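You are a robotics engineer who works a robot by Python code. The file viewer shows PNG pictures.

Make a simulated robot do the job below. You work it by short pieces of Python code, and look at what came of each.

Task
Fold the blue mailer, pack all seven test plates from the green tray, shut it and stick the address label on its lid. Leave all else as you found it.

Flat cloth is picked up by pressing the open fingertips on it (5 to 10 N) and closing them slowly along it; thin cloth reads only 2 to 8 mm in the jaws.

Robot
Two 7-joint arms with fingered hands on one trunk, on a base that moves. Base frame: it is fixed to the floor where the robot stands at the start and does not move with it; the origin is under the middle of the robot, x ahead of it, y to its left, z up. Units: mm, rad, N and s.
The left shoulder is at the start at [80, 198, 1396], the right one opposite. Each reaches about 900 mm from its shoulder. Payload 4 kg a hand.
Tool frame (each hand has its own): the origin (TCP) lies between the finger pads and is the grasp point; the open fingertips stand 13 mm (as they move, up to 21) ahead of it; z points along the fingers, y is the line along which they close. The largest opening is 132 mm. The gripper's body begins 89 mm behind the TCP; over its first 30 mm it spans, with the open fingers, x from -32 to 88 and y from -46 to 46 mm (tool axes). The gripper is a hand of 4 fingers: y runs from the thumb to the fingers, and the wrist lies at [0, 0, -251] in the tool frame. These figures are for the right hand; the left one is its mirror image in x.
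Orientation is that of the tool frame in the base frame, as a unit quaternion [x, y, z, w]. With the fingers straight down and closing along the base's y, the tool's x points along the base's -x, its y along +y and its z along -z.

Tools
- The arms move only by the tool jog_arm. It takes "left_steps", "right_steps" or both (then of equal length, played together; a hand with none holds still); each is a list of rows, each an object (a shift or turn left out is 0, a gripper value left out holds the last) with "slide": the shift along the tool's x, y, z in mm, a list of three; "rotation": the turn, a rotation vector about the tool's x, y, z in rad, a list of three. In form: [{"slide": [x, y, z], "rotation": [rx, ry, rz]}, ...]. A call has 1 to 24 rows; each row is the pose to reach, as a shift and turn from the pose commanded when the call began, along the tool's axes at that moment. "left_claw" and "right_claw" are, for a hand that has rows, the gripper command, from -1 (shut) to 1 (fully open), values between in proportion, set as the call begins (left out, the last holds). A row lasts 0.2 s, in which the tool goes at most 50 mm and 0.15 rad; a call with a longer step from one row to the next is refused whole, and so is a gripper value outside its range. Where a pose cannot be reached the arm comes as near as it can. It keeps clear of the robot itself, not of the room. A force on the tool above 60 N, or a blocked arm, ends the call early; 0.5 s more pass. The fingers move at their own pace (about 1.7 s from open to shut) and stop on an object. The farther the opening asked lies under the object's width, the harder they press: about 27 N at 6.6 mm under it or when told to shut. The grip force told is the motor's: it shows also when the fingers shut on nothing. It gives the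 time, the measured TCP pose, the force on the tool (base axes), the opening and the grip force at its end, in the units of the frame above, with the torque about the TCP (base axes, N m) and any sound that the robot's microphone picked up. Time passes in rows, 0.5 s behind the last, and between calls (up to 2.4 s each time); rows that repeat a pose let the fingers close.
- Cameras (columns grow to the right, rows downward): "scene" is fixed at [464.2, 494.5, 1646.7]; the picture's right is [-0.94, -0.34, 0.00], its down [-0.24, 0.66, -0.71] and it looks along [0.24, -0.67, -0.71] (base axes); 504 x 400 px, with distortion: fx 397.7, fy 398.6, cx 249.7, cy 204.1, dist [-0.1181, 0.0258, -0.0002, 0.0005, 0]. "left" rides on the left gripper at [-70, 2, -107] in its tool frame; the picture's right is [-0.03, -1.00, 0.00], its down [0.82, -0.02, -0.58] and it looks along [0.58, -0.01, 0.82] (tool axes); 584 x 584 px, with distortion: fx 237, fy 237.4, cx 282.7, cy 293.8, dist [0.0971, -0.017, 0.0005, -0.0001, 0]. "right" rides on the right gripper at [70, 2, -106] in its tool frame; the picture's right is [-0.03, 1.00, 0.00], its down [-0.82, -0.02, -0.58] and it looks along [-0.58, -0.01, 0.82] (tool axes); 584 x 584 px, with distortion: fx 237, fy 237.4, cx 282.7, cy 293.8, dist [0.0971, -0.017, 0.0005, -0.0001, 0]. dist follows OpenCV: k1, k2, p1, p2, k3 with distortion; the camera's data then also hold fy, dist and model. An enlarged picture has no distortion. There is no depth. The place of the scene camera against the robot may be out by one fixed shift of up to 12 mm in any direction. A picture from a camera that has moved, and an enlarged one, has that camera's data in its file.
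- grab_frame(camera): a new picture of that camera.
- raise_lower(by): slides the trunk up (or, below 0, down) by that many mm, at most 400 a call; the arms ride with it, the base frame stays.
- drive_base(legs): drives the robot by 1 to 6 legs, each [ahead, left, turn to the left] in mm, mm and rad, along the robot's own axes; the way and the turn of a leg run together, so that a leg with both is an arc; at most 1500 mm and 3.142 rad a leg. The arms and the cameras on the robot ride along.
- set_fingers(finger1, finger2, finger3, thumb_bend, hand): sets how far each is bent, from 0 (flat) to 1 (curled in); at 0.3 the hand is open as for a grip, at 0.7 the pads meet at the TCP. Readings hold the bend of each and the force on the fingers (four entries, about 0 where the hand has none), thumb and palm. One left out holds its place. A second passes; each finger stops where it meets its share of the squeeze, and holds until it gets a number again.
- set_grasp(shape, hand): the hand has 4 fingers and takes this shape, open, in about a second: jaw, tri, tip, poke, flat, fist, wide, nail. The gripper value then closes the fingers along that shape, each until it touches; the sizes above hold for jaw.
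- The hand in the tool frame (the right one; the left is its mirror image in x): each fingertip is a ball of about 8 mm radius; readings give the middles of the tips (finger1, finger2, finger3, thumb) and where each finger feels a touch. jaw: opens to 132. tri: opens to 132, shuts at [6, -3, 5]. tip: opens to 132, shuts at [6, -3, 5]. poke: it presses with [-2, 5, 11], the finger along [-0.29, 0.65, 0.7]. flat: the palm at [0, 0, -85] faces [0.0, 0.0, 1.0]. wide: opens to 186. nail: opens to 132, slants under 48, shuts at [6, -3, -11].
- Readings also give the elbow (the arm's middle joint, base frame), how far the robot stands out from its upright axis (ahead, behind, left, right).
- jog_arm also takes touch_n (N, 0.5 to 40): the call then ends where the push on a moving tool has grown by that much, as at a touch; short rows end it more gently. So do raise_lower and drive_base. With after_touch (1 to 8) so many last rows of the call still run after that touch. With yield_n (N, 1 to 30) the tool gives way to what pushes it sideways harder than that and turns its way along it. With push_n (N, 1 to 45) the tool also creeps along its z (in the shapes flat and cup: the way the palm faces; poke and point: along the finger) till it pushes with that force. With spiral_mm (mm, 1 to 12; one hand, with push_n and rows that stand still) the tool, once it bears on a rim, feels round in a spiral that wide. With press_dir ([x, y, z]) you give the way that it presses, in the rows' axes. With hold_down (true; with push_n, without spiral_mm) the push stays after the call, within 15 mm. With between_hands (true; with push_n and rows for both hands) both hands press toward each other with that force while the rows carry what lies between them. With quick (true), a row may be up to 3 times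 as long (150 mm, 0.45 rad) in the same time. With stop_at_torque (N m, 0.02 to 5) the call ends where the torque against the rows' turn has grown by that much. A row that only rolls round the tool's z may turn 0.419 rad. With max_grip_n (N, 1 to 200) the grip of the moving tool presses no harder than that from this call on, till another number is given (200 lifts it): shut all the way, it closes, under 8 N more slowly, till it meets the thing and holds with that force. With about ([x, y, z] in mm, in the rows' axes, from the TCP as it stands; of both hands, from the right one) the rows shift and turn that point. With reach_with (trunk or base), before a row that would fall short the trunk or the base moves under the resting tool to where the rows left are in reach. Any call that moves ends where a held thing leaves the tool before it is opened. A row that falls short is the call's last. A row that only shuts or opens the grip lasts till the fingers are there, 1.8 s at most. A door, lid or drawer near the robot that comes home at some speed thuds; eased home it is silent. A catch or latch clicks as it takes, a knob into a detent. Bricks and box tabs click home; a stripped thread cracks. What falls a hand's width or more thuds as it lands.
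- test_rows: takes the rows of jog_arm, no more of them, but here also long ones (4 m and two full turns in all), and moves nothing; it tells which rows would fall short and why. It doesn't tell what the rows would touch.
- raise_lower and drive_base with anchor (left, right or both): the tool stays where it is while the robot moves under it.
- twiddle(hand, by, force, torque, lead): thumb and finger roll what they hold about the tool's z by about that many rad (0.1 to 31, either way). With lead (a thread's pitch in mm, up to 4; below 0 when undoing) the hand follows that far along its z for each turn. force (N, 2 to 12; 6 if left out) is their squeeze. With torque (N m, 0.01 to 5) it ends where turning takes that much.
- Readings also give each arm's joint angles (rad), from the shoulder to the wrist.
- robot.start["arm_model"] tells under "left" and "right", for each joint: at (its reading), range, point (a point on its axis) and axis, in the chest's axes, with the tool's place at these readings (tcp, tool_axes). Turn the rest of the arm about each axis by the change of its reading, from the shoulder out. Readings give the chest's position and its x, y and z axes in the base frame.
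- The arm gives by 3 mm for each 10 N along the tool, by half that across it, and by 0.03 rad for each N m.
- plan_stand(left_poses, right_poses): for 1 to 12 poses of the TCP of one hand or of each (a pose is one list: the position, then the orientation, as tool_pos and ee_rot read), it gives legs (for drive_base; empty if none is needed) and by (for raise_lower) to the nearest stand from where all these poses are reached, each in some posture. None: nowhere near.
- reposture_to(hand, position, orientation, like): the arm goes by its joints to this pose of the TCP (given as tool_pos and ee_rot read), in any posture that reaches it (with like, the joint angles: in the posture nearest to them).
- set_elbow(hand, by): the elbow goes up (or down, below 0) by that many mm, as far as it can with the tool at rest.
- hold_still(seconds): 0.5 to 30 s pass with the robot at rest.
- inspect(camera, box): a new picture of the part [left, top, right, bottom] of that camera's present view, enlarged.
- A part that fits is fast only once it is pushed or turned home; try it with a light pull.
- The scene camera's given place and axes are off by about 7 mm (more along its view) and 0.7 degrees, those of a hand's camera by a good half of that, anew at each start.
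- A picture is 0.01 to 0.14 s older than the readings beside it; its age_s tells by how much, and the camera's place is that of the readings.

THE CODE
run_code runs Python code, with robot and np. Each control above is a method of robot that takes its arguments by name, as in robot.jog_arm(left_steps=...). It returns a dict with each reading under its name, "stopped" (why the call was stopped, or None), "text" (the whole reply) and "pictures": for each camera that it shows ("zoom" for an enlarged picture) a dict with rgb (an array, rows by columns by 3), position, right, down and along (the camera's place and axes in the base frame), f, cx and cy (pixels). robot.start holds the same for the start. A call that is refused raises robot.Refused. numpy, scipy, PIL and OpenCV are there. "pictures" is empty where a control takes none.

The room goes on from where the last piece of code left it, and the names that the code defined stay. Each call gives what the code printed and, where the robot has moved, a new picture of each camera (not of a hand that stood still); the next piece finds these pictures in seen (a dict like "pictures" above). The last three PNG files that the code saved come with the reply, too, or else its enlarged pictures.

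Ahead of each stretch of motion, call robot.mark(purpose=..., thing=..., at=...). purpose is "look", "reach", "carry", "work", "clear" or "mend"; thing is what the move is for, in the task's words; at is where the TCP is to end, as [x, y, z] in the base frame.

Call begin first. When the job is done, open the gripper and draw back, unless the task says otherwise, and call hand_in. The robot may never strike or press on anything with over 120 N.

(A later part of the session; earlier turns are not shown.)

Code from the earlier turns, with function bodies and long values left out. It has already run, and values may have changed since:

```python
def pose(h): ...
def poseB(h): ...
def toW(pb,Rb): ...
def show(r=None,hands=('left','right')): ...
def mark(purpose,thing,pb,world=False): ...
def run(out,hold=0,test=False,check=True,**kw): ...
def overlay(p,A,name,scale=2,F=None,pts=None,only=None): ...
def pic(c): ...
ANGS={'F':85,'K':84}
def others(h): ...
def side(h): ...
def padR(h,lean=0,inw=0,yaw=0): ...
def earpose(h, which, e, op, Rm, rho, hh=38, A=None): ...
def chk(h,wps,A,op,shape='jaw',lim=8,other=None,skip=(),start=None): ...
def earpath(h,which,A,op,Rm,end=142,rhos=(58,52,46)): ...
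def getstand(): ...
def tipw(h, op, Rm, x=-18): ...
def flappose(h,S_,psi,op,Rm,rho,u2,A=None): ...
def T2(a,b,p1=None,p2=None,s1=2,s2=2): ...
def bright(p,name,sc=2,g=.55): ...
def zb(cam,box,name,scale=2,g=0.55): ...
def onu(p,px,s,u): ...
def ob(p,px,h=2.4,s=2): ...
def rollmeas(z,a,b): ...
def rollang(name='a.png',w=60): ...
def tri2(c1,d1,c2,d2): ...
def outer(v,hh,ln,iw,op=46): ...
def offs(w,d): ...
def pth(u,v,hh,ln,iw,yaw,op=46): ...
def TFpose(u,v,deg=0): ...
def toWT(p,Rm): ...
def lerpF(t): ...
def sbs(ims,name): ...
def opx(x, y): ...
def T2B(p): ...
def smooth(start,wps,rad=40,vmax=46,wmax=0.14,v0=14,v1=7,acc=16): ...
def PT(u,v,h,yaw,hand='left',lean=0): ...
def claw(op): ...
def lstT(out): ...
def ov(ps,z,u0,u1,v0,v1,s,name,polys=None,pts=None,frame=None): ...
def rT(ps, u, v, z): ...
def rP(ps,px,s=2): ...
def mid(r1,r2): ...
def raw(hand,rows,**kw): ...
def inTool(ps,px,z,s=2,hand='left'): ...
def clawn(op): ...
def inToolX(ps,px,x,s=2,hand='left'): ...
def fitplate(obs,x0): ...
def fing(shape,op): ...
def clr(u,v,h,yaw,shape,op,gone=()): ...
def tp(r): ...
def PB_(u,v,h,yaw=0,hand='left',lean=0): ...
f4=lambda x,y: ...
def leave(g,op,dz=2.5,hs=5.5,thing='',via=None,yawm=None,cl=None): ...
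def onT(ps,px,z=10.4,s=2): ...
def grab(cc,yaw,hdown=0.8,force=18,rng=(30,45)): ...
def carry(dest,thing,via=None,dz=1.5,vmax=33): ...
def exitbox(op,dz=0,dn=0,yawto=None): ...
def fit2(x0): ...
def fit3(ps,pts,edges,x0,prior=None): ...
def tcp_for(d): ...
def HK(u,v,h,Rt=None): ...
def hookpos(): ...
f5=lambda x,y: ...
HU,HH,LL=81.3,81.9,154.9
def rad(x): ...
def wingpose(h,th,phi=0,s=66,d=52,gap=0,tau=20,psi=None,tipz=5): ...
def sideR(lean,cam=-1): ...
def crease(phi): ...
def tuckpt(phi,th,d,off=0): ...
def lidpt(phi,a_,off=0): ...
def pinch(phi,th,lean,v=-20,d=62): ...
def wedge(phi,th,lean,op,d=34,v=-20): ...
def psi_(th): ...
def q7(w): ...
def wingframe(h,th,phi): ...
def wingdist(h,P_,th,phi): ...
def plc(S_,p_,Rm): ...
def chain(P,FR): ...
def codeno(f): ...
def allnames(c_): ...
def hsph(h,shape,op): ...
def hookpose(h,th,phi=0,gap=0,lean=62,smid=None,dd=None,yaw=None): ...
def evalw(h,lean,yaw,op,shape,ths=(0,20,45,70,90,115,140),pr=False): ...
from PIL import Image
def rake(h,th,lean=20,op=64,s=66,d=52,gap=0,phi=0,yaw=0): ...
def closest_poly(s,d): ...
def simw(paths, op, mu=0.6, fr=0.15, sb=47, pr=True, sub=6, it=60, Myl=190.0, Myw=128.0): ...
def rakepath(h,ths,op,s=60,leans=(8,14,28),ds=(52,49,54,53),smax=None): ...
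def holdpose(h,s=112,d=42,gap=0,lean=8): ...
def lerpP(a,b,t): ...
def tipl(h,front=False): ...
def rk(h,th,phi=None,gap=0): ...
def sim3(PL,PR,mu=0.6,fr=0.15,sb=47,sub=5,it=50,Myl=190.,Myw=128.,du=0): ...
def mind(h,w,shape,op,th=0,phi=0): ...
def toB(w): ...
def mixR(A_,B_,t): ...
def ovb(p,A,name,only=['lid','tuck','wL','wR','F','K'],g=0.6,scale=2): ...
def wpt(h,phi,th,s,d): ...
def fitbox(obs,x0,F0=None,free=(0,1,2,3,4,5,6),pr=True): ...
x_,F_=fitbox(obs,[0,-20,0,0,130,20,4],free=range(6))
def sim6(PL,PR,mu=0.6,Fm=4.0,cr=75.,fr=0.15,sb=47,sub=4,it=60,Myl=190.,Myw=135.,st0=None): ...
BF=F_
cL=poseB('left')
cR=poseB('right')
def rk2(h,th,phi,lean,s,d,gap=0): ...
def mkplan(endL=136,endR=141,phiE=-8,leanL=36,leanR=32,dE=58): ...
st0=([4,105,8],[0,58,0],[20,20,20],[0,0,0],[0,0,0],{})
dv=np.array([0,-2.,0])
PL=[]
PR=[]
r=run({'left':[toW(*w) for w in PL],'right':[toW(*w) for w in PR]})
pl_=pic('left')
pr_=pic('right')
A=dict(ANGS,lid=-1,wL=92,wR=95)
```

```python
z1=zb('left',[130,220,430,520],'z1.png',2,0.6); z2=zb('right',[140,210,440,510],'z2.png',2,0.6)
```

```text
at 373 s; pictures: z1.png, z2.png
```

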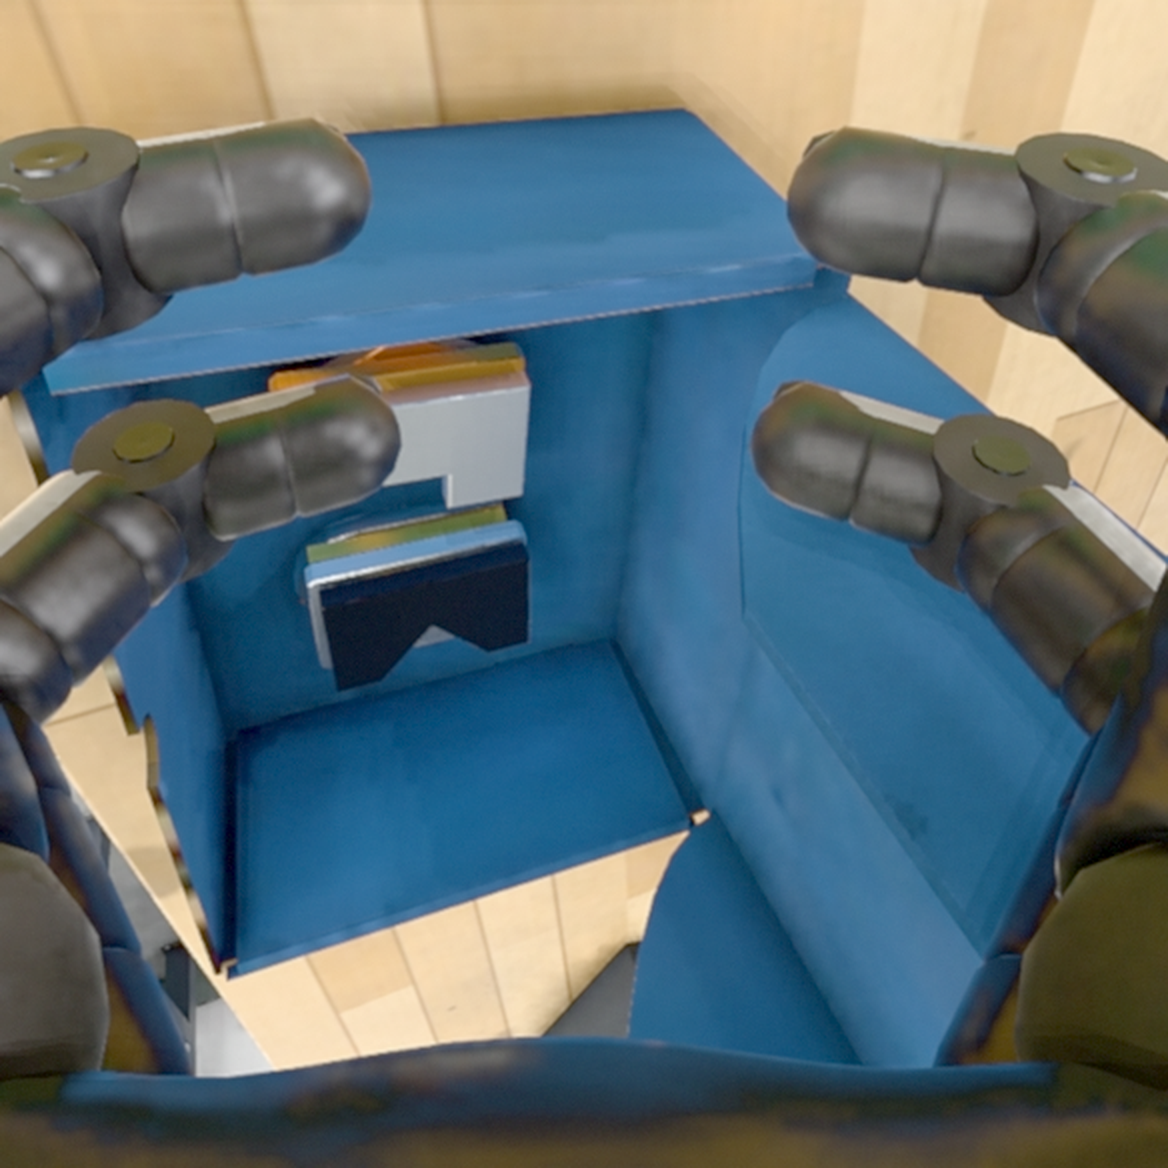

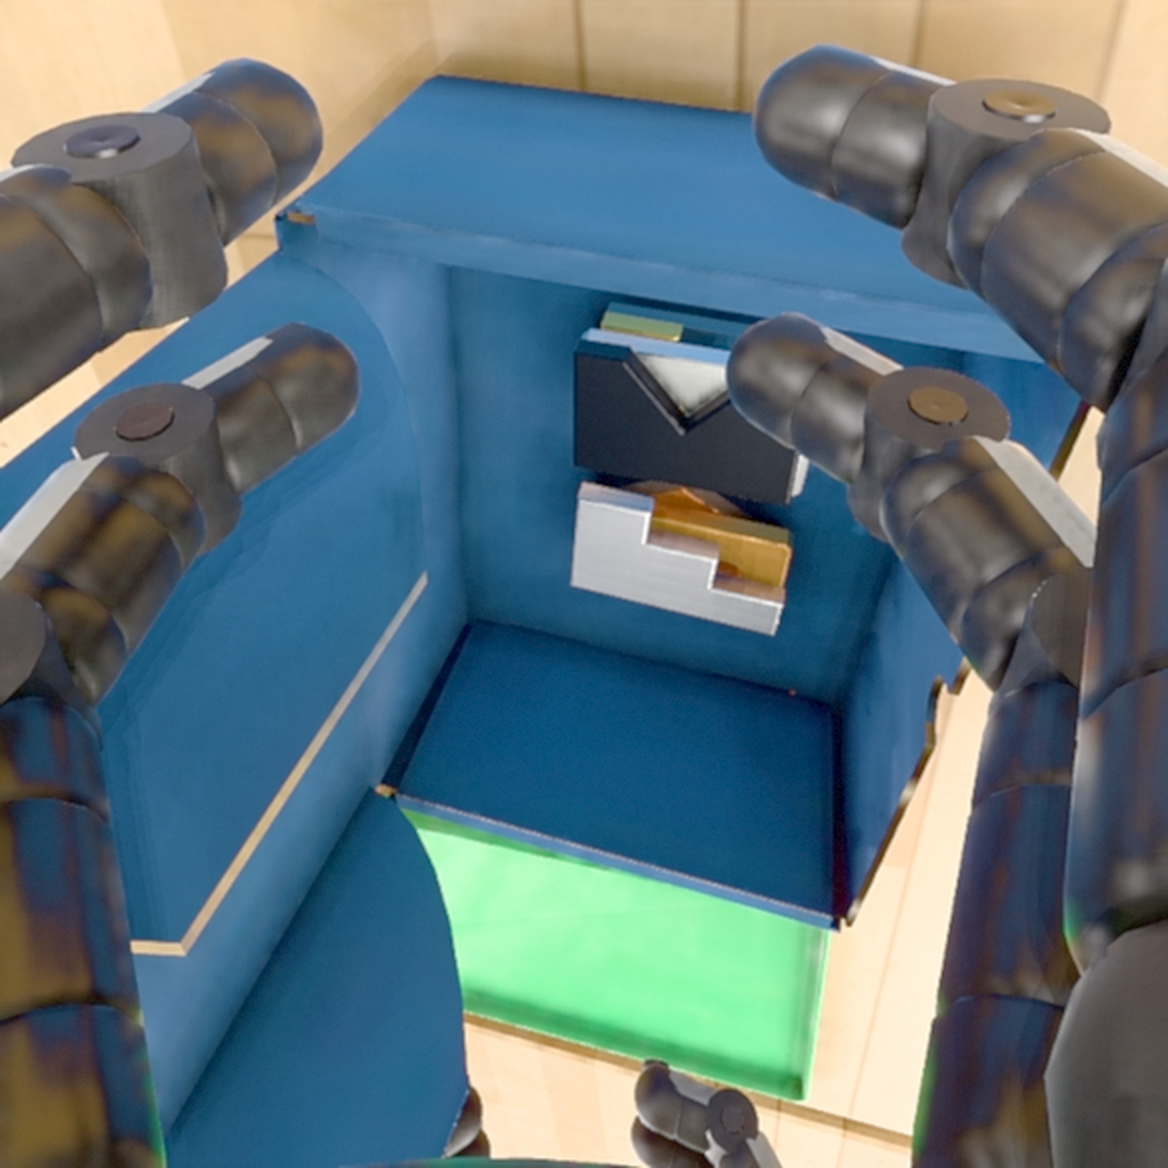

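```python
obs=[(z1,(686,109),2,(79.9,119.5,1)),(z1,(612,642),2,(73,-113.5,3)),(z1,(240,728),2,(-73,-113.5,3)),(z1,(692,822),2,(76,-114.5,83)),(z1,(234,968),2,(-76,-114.5,83)),(z1,(50,392),2,(-76,113.5,84)),(z1,(813,287),2,(76,113.5,84)),
     (z2,(438,76),2,(79.9,-119.5,1)),(z2,(472,622),2,(73,113.5,3)),(z2,(833,704),2,(-73,113.5,3)),(z2,(838,925),2,(-76,114.5,84)),(z2,(397,798),2,(76,114.5,84)),
     (z2,(424,577),2,('wR',66.1,71)),(z2,(184,948),2,('wR',122.4,71)),(z2,(468,1088),2,('wL',66.1,71)),(z1,(744,612),2,('wL',66.1,71)),(z1,(630,1020),2,('wR',66.1,71))]
x_,F_=fitbox(obs[:-1],[0,0,0,-3,100,100,4],free=range(6))
A=dict(ANGS,lid=x_[3],wL=x_[4],wR=x_[5]); BFp=BF; BF=F_
overlay(dict(z1,rgb=(255*(z1['rgb']/255.)**.6).astype(np.uint8)),A,'z1.png',2,only=['lid','wL','wR','F','K','IL','IR']); overlay(dict(z2,rgb=(255*(z2['rgb']/255.)**.6).astype(np.uint8)),A,'z2.png',2,only=['lid','wL','wR','F','K','IL','IR'])
```

```text
du,dv,yaw,phi,thL,thR,thT [-1.7 -2.1 -2.2 -8.3 86.2 93.2  4. ] res [1.7 3.5 1.2 1.7 0.7 2.1 0.9 3.  1.1 2.1 3.4 2.1 0.3 2.3 1.2 2.7]
at 373 s; pictures: z1.png, z2.png
```

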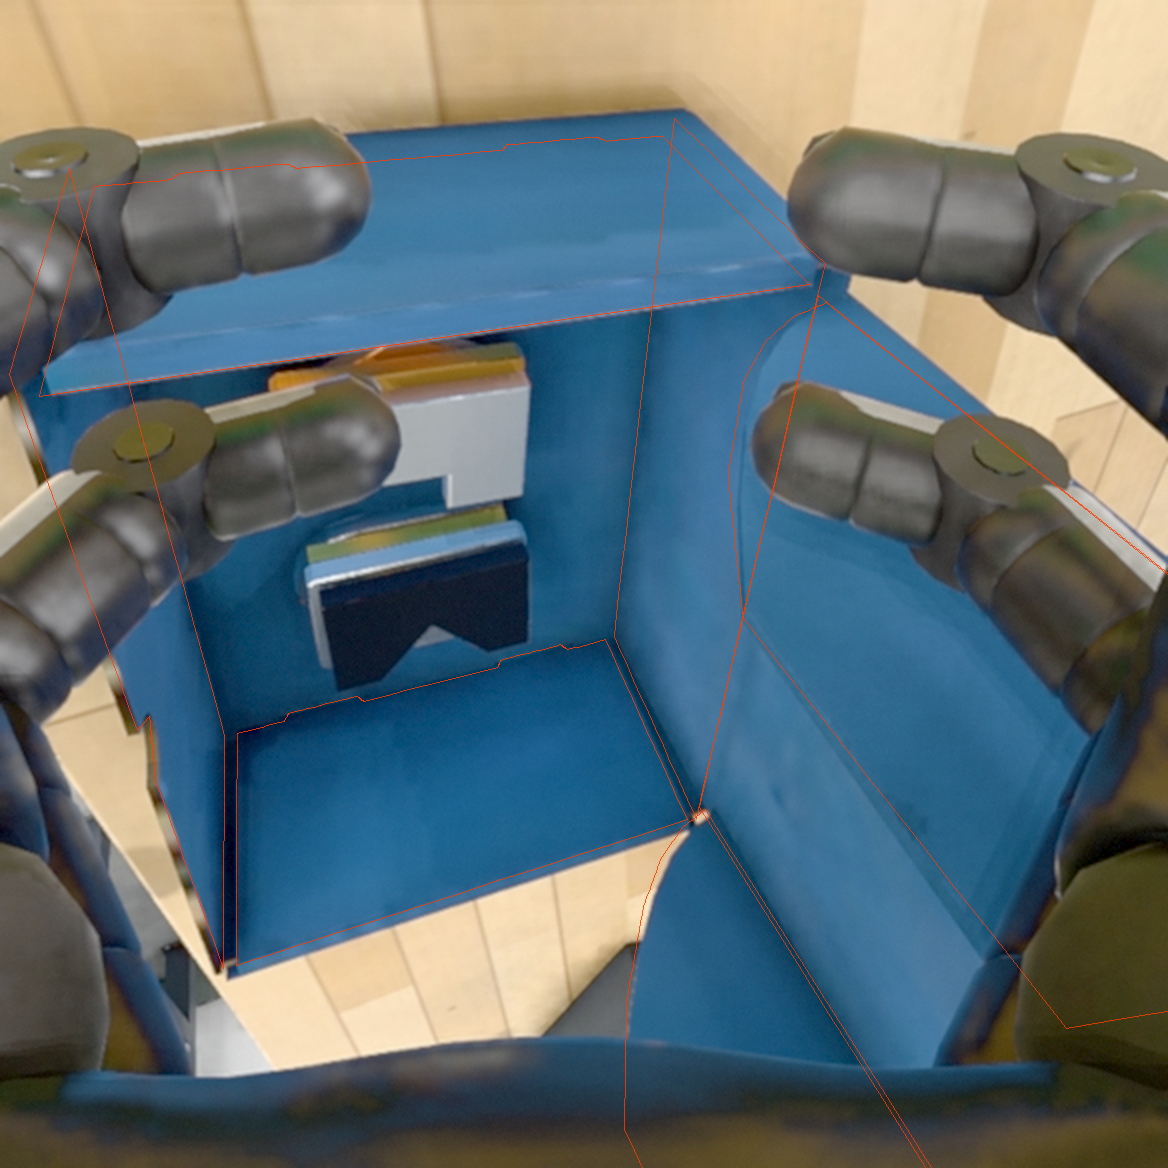

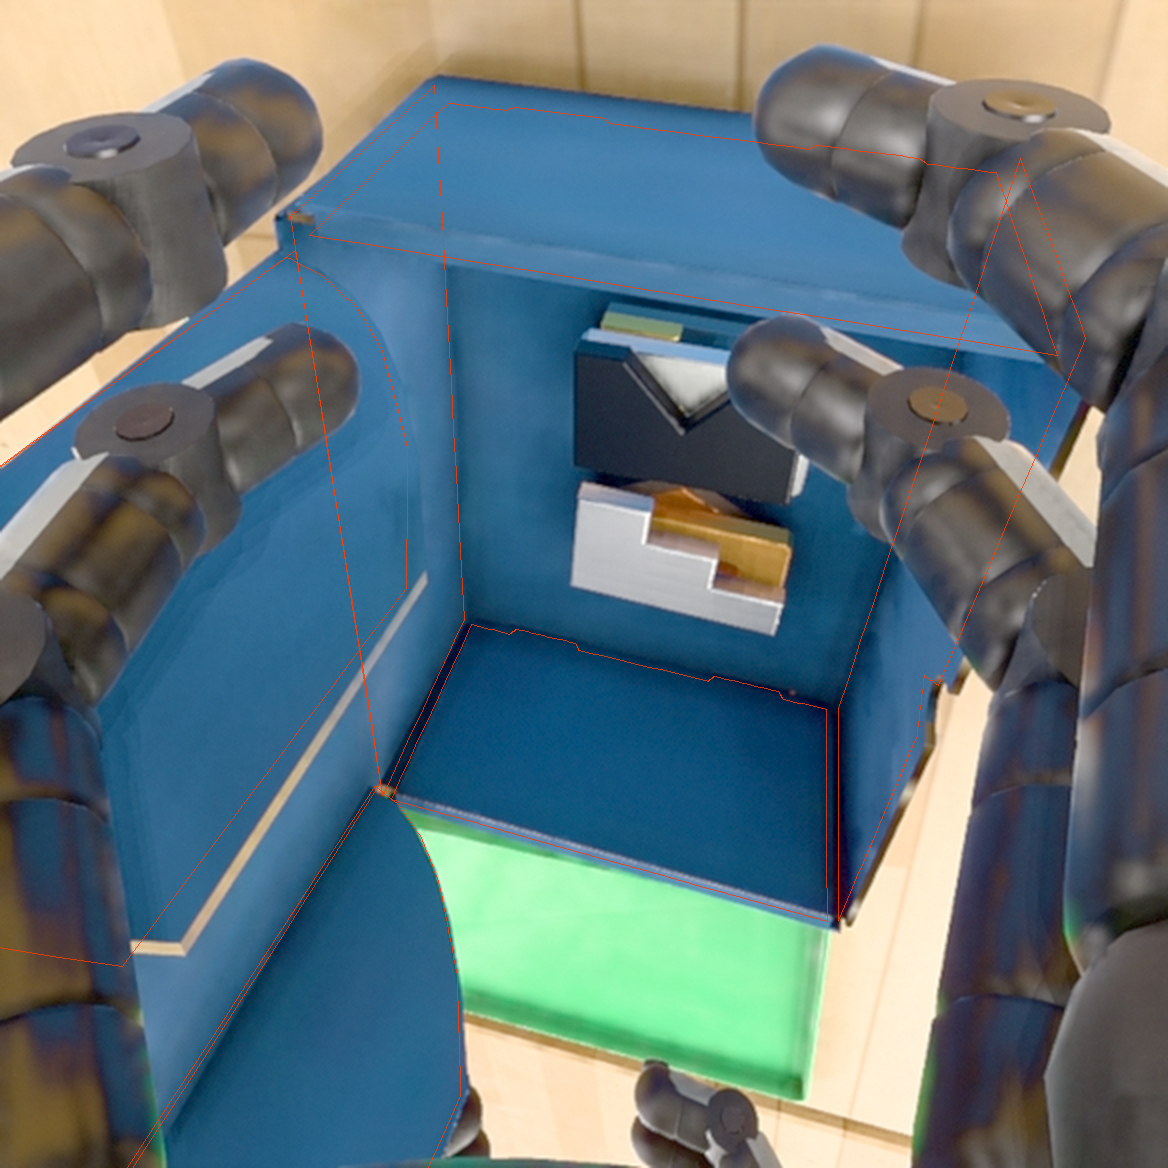

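```python
ANGS=dict(ANGS,lid=-6,wL=86,wR=93)
def segd(A_,p0,p1,hw):
    e=p1-p0; L_=np.linalg.norm(e); e=e/L_; X=A_[:,[0,2]]-p0; t=np.clip(X@e,0,L_); return np.hypot(np.linalg.norm(X-t[:,None]*e,axis=1),np.maximum(0,np.abs(A_[:,1])-hw))-A_[:,3]-1.2
def hs(h,w,shape,op): return np.vstack(list(plc(hsph(h,shape,op),*w).values()))
def cl(h,w,shape,op,phi,th,wl=86,wr=93):
    """clearance: wings, lid, tuck, walls, table"""
    A_=hs(h,w,shape,op)
    dw=min(wingdist('left',A_,wl,phi)[0].min(),wingdist('right',A_,wr,phi)[0].min())
    dl=segd(A_,np.array([HU,HH]),crease(phi),109.5).min(); dt=segd(A_,crease(phi),tuckpt(phi,th,75),104.6).min()
    e=np.minimum(np.hypot(np.maximum(0,np.abs(np.abs(A_[:,1])-117)-4.5),np.maximum(0,np.abs(A_[:,0])-83)),np.hypot(np.maximum(0,np.abs(np.abs(A_[:,0])-80.5)-1.5),np.maximum(0,np.abs(A_[:,1])-121)))
    db=(np.hypot(e,np.maximum(0,A_[:,2]-83))-A_[:,3]).min()
    return tuple(int(round(v)) for v in (dw,dl,dt,db,(A_[:,2]-A_[:,3]).min()))
VT=-25
pn=pinch(-7,4,22,VT); print(pn[0].round(1))
pathR=smooth(pose('right'),[toW(np.array([25,-178,255.]),sideR(19)),toW(np.array([pn[0][0],-160,pn[0][2]+6]),sideR(22)),toW(*pn)],rad=[50,50],v0=12,v1=7)
obsL=(np.array([10,225,250.]),sideR(24))
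pathL=smooth(pose('left'),[toW(np.array([5,195,170.]),sideR(20)),toW(*obsL)],rad=40,v0=10,v1=7)
print(len(pathR),len(pathL))
print([cl('right',toB(w),'jaw',50,-7,4)[:3] for w in pathR]); print([cl('left',toB(w),'nail',46,-7,4)[:3] for w in pathL])
pathL+= [pathL[-1]]*(len(pathR)-len(pathL))
print(run({'left':pathL,'right':pathR},test=True))
# later poses
seq=[pinch(-3,10,24,VT),pinch(-6,45,36,VT),pinch(-11,100,60,VT)]
def uptip(phi,th,d,lean,op,v=VT,gap=0):
    q=tuckpt(phi,th,d,9.2+gap); Rm=sideR(lean); return np.array([q[0],v,q[1]])-Rm@np.array([0,-(op/2+8),5.]),Rm
for ph,th,d in ((-8,101,62),(15,102,58),(35,104,55),(52,107,52),(62,109,50),(68,106,49)):
    w=uptip(ph,th,d,60,44); seq.append(w); print(ph,w[0].round(),cl('right',w,'jaw',44,ph,th))
print(run({'right':[pathR[-1]]+[toW(*w) for w in seq]},test=True))
```

```text
[101.5 -25.  302.2]
11 7
[(21, 43, 53), (27, 46, 52), (37, 50, 52), (52, 52, 45), (59, 61, 34), (57, 53, 21), (57, 50, 21), (58, 49, 21), (67, 48, 21), (76, 48, 21), (81, 47, 21)]
[(24, 53, 65), (40, 64, 71), (58, 79, 84), (72, 90, 93), (86, 100, 100), (96, 108, 104), (101, 113, 106)]
TEST 11 rows: every row is in reach
True
-8 [ 21. -25. 218.] (55, 53, 0, 107, 177)
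15 [-34. -25. 190.] (59, 49, 0, 67, 149)
35 [-70. -25. 150.] (58, 43, 0, 29, 109)
52 [-87. -25. 109.] (57, 32, 0, 8, 67)
62 [-92. -25.  83.] (57, 26, 0, 12, 42)
68 [-96. -25.  69.] (58, 24, 0, 1, 28)
TEST 10 rows: every row is in reach
True
at 373 s; pictures: scene
```

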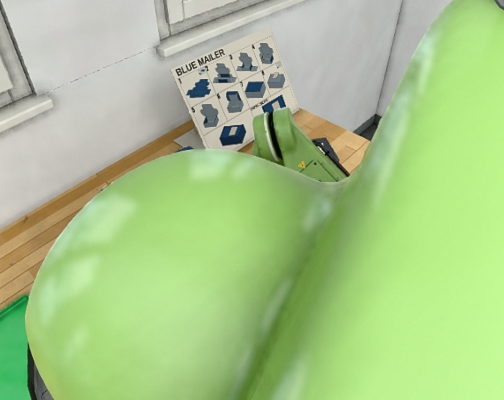

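```python
mark('reach','tuck flap of the mailer lid',pn[0])
r=run({'left':pathL,'right':pathR}); show(r)
pl_=pic('left'); pr_=pic('right')
ovb(pl_,ANGS,'ovl.png'); ovb(pr_,ANGS,'ovr.png')
```

```text
stopped: None | t 375.4
  > left joints allow a turn about the tool's z of: [2.094, -4.363]
  > right joints allow a turn about the tool's z of: [3.84, -2.443]
left B [ 10.9 224.7 251.9] z [ 0.41  0.   -0.91] y [-0.91  0.   -0.41] F [-0.5  0.1 -0.5] open 44.6 ff [0.0, 0.0, 0.1, 0.1, 0.1, 0.0] q [ 0.04 -0.7   1.35  1.69  2.23  2.49 -1.09]
right B [101.1 -25.  301.4] z [ 0.38 -0.   -0.93] y [-0.93 -0.   -0.38] F [1.5 0.1 0.5] open 48.8 ff [0.0, 0.1, 0.1, 0.0, 0.0, 0.0] q [-0.41 -0.25  1.45  1.16  1.8   2.68 -0.74]
at 375 s; pictures: scene, right, left, ovl.png, ovr.png
```

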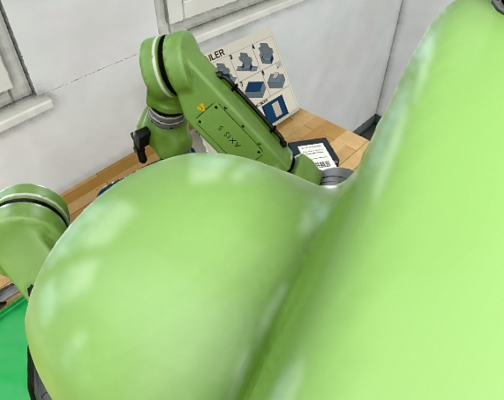

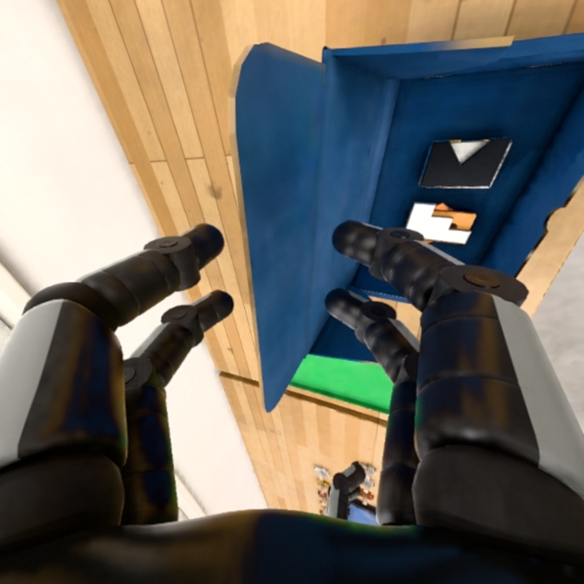

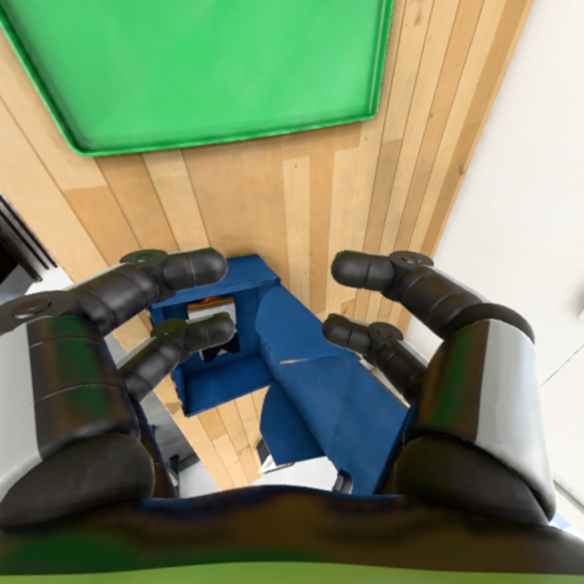

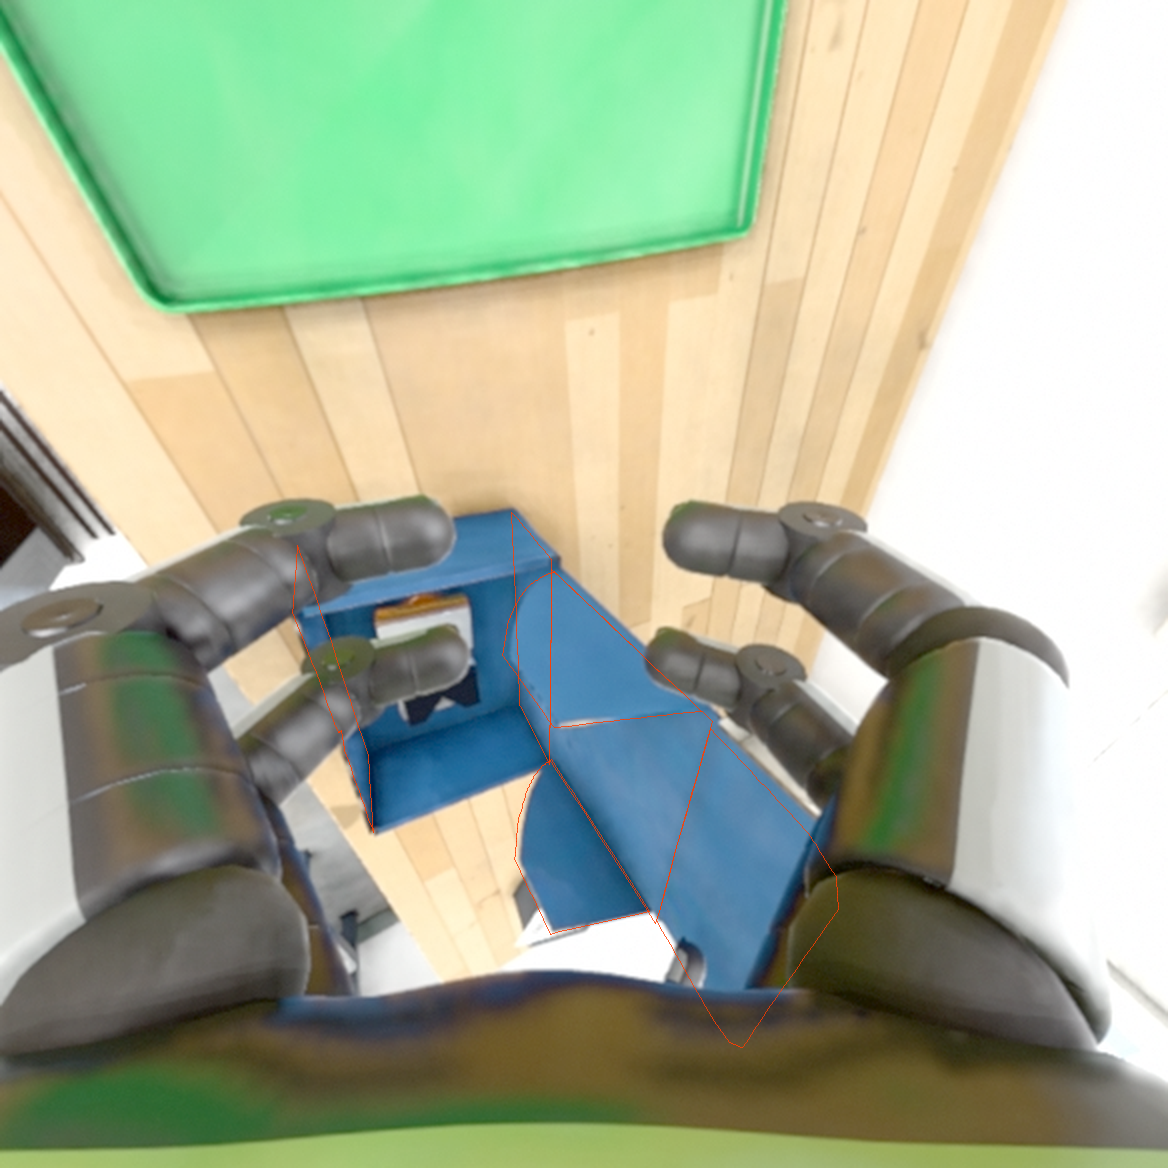

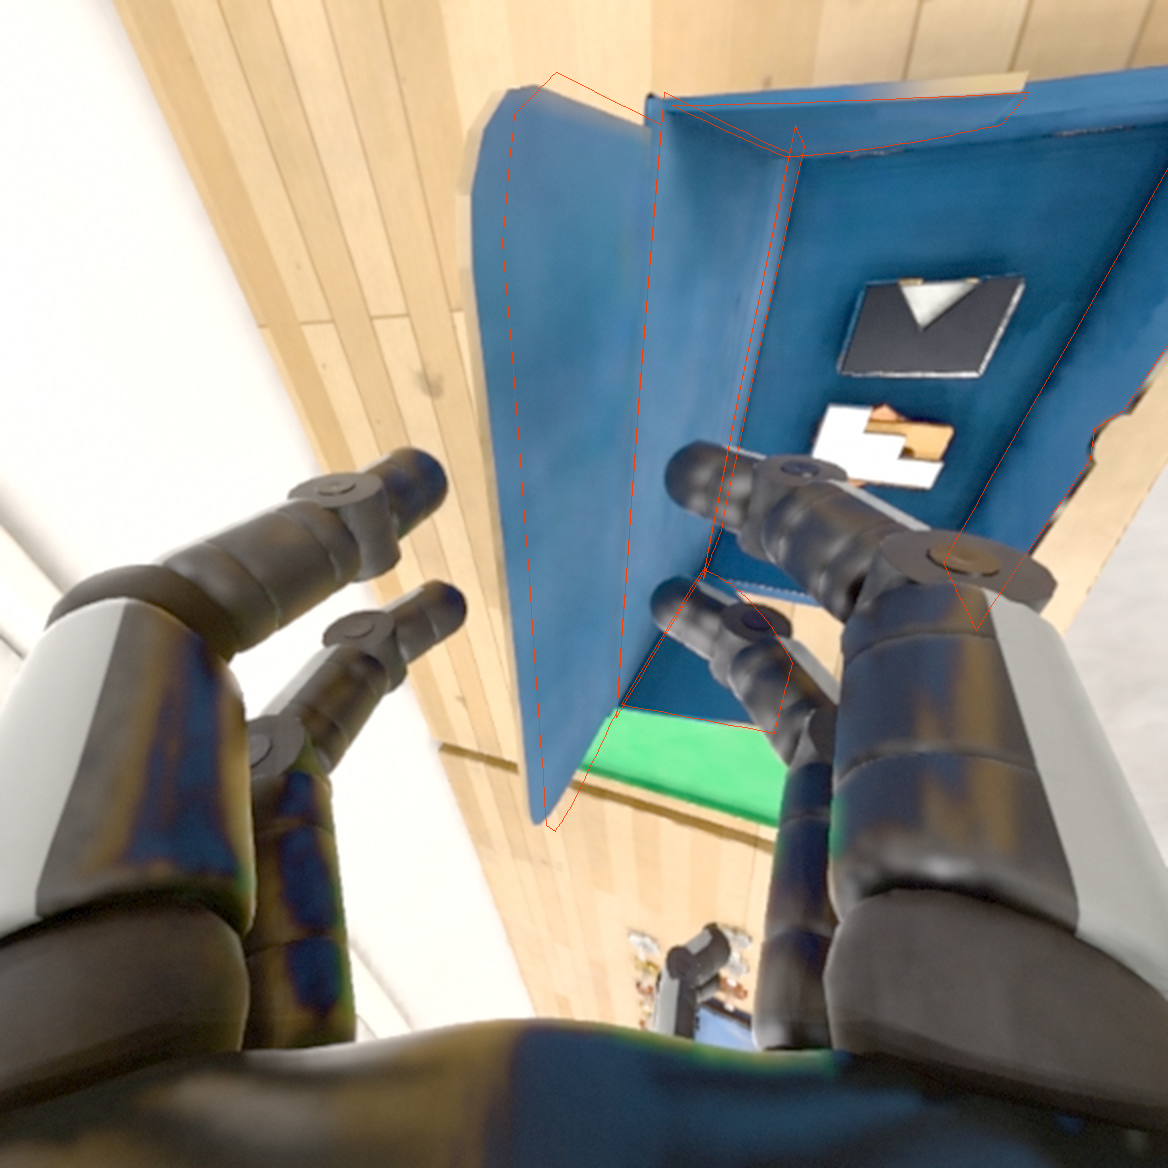

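```python
obs=[(pr_,(527,88),2,('tuck',55.3,-104.6)),(pr_,(487,122),2,('tuck',69,-98.7)),(pr_,(466,195),2,('tuck',75,-84.9)),(pr_,(537,822),2,('tuck',69,98.7)),(pr_,(651,99),2,('lid',154.9,-109.5)),(pr_,(1023,82),2,('wR',122.4,71)),
     (pl_,(558,723),2,('wL',122.4,71)),(pl_,(556,930),2,('wR',122.4,71)),(pl_,(722,717),2,('lid',154.9,109.5)),(pl_,(508,653),2,('wL',66.1,71))]
x_,_=fitbox(obs,[0,0,0,-7,86,93,0],free=(3,4,5,6))
print(pinch(x_[3],x_[6],22,VT)[0].round(1), poseB('right')[0].round(1))
pn2=pinch(-6.5,2,22,VT); pn2=(pn2[0]+[0,0,-0.5],pn2[1]); print(pn2[0].round(1))
mark('reach','tuck flap of the mailer lid',pn2[0])
r=run({'right':[toW(*pn2)]},right_claw=-1,max_grip_n=10); show(r,('right',))
```

```text
du,dv,yaw,phi,thL,thR,thT [ 0.   0.   0.  -8.9 84.9 93.2  3.6] res [1.1 1.2 5.5 1.8 1.2 1.2 1.7 2.6 1.6 1.1]
[109.3 -25.  301.3] [101.1 -25.  301.4]
[101.8 -25.  301.7]
stopped: None | t 376.1
  > right joints allow a turn about the tool's z of: [3.84, -2.443]
right B [101.2 -25.2 301.3] z [ 0.38 -0.   -0.93] y [-0.93 -0.   -0.38] F [ 0.1 -0.3 -0.3] open 33.7 ff [0.0, 0.1, 0.0, 0.0, 0.1, 0.1] q [-0.41 -0.25  1.45  1.16  1.8   2.68 -0.74]
at 376 s; pictures: scene, right
```

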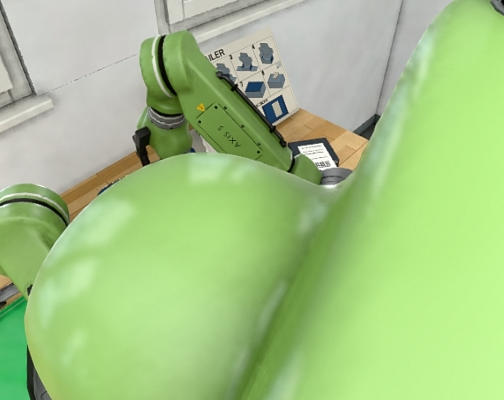

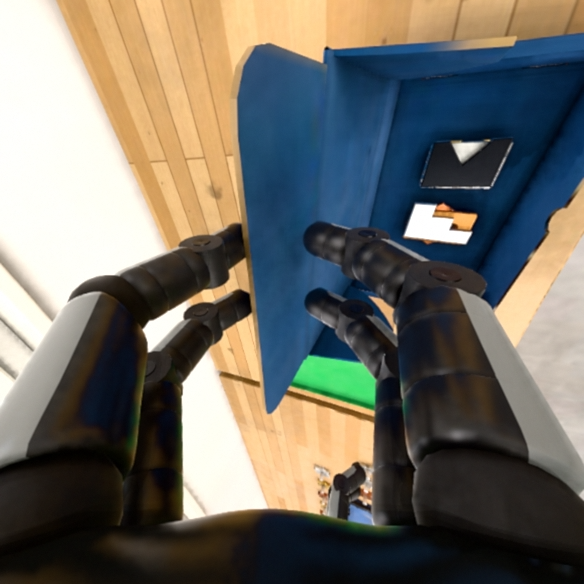

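```python
r=robot.grab_frame(camera='right'); print([l for l in r['text'].split('\n') if l.startswith('right_') or l.startswith('time')][:14])
Image.fromarray(r['pictures']['right']['rgb']).resize((876,876)).save('a.png')
```

```text
[]
at 377 s; pictures: a.png
```

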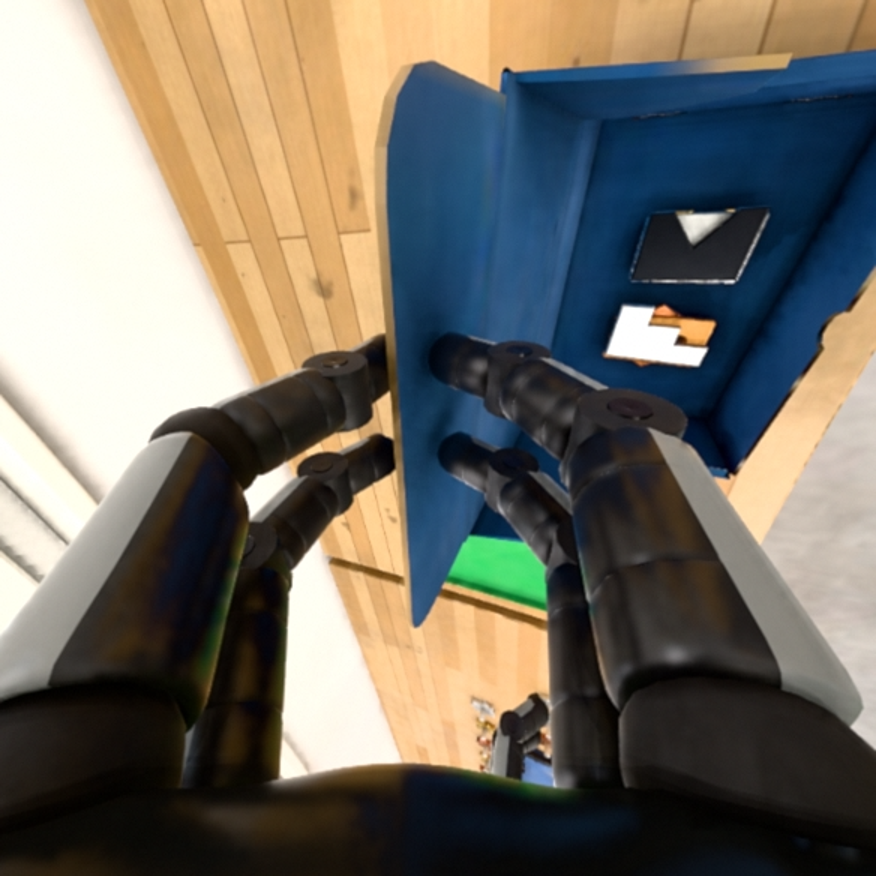

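```python
kn=[(-6.5,3,22),(-6,4,23),(-4.5,6,26),(-2.5,10,31),(-1.5,18,37),(-2,30,43),(-4,44,48),(-6,58,52),(-8,72,56),(-9.5,85,59),(-10.5,95,61),(-11,100,62)]
PRk=[pinch(a_,b_,c_,VT) for a_,b_,c_ in kn]
print([w[0].round().tolist() for w in PRk])
mark('work','tuck flap of the mailer lid',PRk[-1][0])
r=run({'right':[toW(*w) for w in PRk]}); show(r,('right',))
pl_=pic('left'); pr_=pic('right'); A=dict(ANGS,lid=-9.3,tuck=100)
ovb(pl_,A,'ovl.png'); ovb(pr_,A,'ovr.png')
```

```text
[[101.0, -25.0, 302.0], [98.0, -25.0, 303.0], [90.0, -25.0, 303.0], [77.0, -25.0, 302.0], [65.0, -25.0, 300.0], [54.0, -25.0, 295.0], [49.0, -25.0, 287.0], [45.0, -25.0, 277.0], [43.0, -25.0, 265.0], [43.0, -25.0, 253.0], [43.0, -25.0, 243.0], [44.0, -25.0, 237.0]]
stopped: None | t 379.8
  > right joints allow a turn about the tool's z of: [2.793, -3.491]
right B [ 43.7 -24.5 242.8] z [ 0.89 -0.   -0.46] y [-0.46  0.   -0.89] F [-1.  -1.5  5.8] open 0.0 ff [9.1, 9.6, 9.4, 0.1, 14.8, 0.0] q [-0.83 -0.64  0.7   2.04  1.84  1.61  0.32]
at 380 s; pictures: scene, right, ovl.png, ovr.png
```

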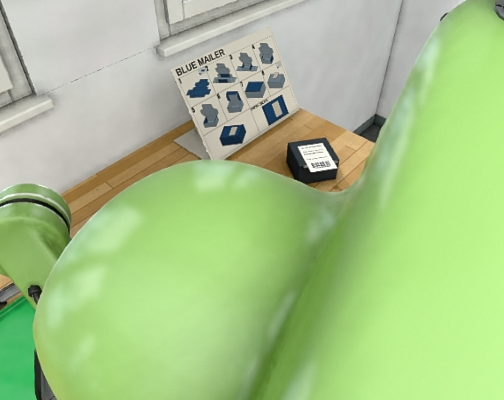

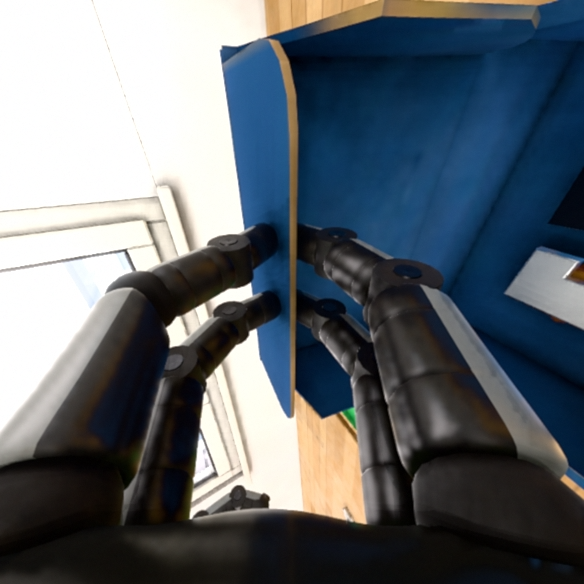

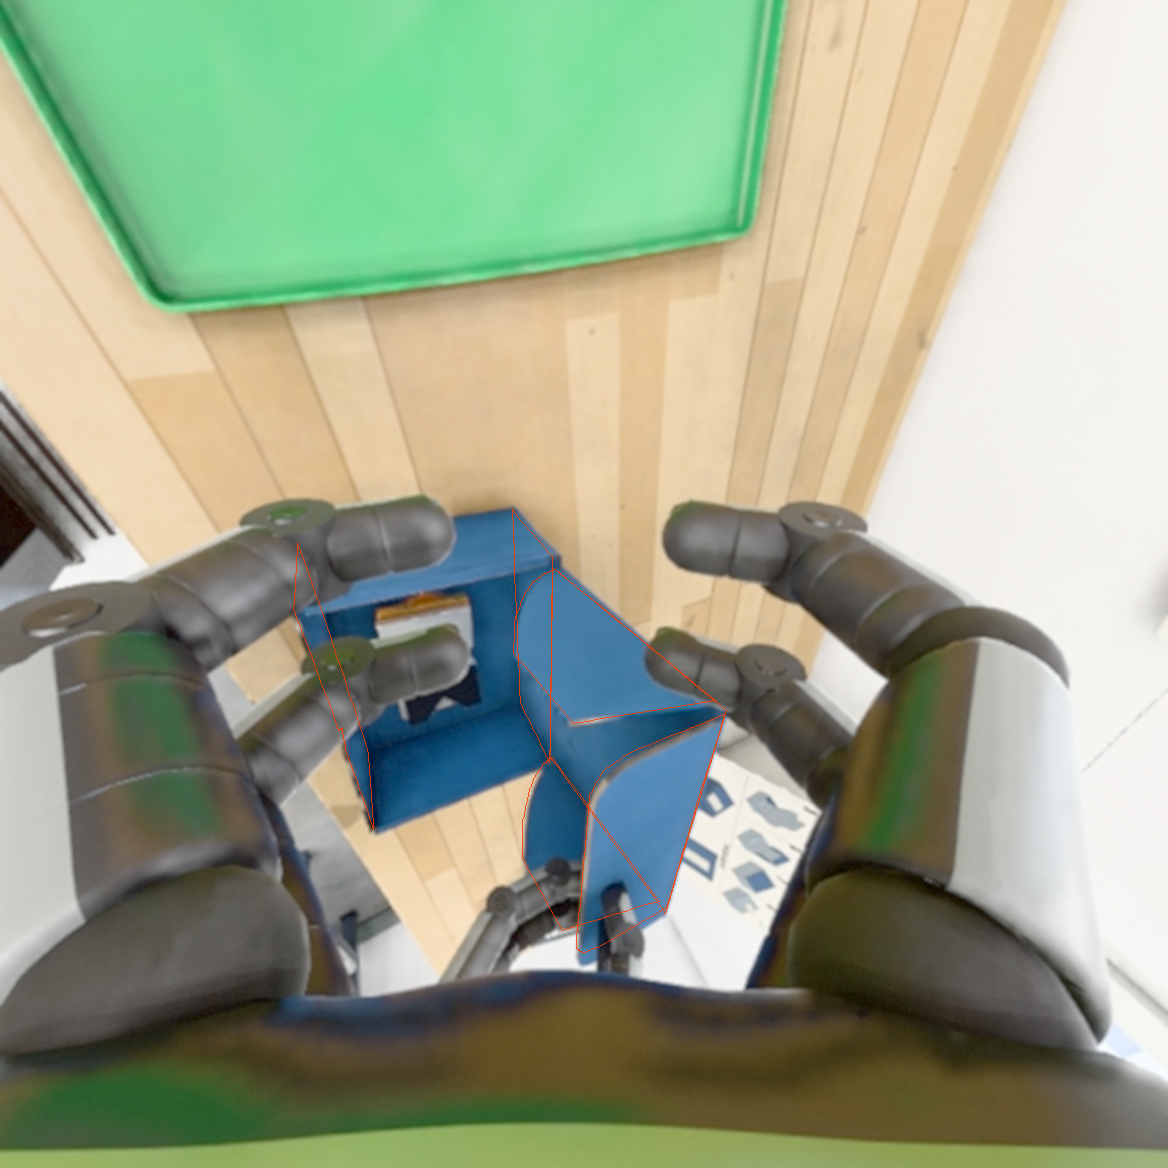

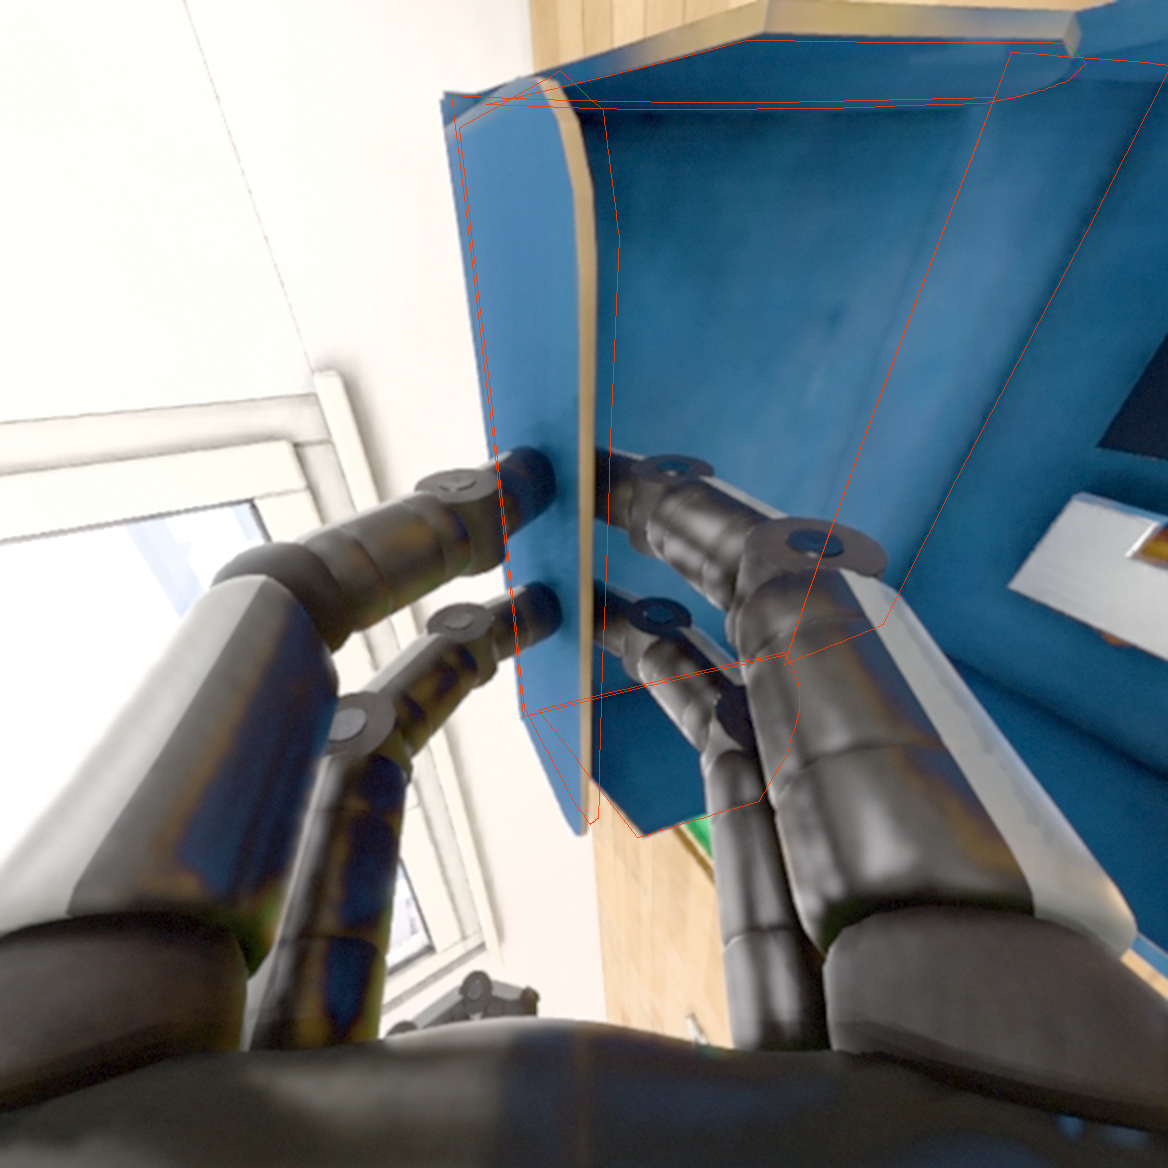

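```python
def lpress(phi,a=32,gap=0,lean=16,v=72):
    Rm=sideR(lean); q=lidpt(phi,a,9.2); p_=np.array([q[0],v+18,q[1]])-Rm@tipl('left',True)
    nrm=np.array([np.cos(rad(phi)),0,np.sin(rad(phi))])
    for _ in range(3):
        d=segd(hs('left',(p_,Rm),'nail',46),np.array([HU,HH]),crease(phi),109.5).min(); p_=p_+nrm*(-d)
    return p_+nrm*gap,Rm
def hh(wl,wr,op):
    A_=hs('left',wl,'nail',46); B_=hs('right',wr,'jaw',op); D_=np.linalg.norm(A_[:,None,:3]-B_[None,:,:3],axis=-1)-A_[:,None,3]-B_[None,:,3]; return round(D_.min())
OPC=54
for ph,th,d,le in ((-8,101,62,62),(15,102,58,60),(35,104,54,58),(45,106,52.5,57),(50,107,51.5,56),(56,108,50.5,56),(62,108,50,56),(66,106,49,56)):
    w=uptip(ph,th,d,le,OPC); wl=lpress(max(ph,45)); print(ph,w[0].round(),cl('right',w,'jaw',OPC,ph,th),'edge',tuckpt(ph,th,75).round(),'L',wl[0].round(),hh(wl,w,OPC))
print(lpress(90)[0], cl('left',lpress(90),'nail',46,90,90))
```

```text
-8 [ 20. -25. 213.] (56, 53, 0, 98, 167) edge [ 28. 231.] L [ 43. 108. 183.] 49
15 [-36. -25. 186.] (59, 49, 0, 58, 141) edge [-26. 197.] L [ 43. 108. 183.] 74
35 [-73. -25. 147.] (58, 42, 0, 24, 104) edge [-57. 152.] L [ 43. 108. 183.] 84
45 [-85. -25. 123.] (58, 36, 0, 12, 81) edge [-65. 126.] L [ 43. 108. 183.] 95
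50 [-90. -25. 111.] (57, 32, 0, 15, 70) edge [-67. 112.] L [ 34. 108. 175.] 94
56 [-94. -25.  96.] (57, 29, 0, 19, 54) edge [-68.  96.] L [ 23. 108. 165.] 92
62 [-97. -25.  81.] (57, 26, 0, 17, 39) edge [-68.  81.] L [ 14. 108. 153.] 91
66 [-100.  -25.   71.] (58, 24, 0, 7, 30) edge [-71.  71.] L [  8. 108. 144.] 90
[ -8.76887651 108.          89.07087938] (10, 0, 6, 1, 83)
at 380 s; pictures: none, as the robot has not moved
```

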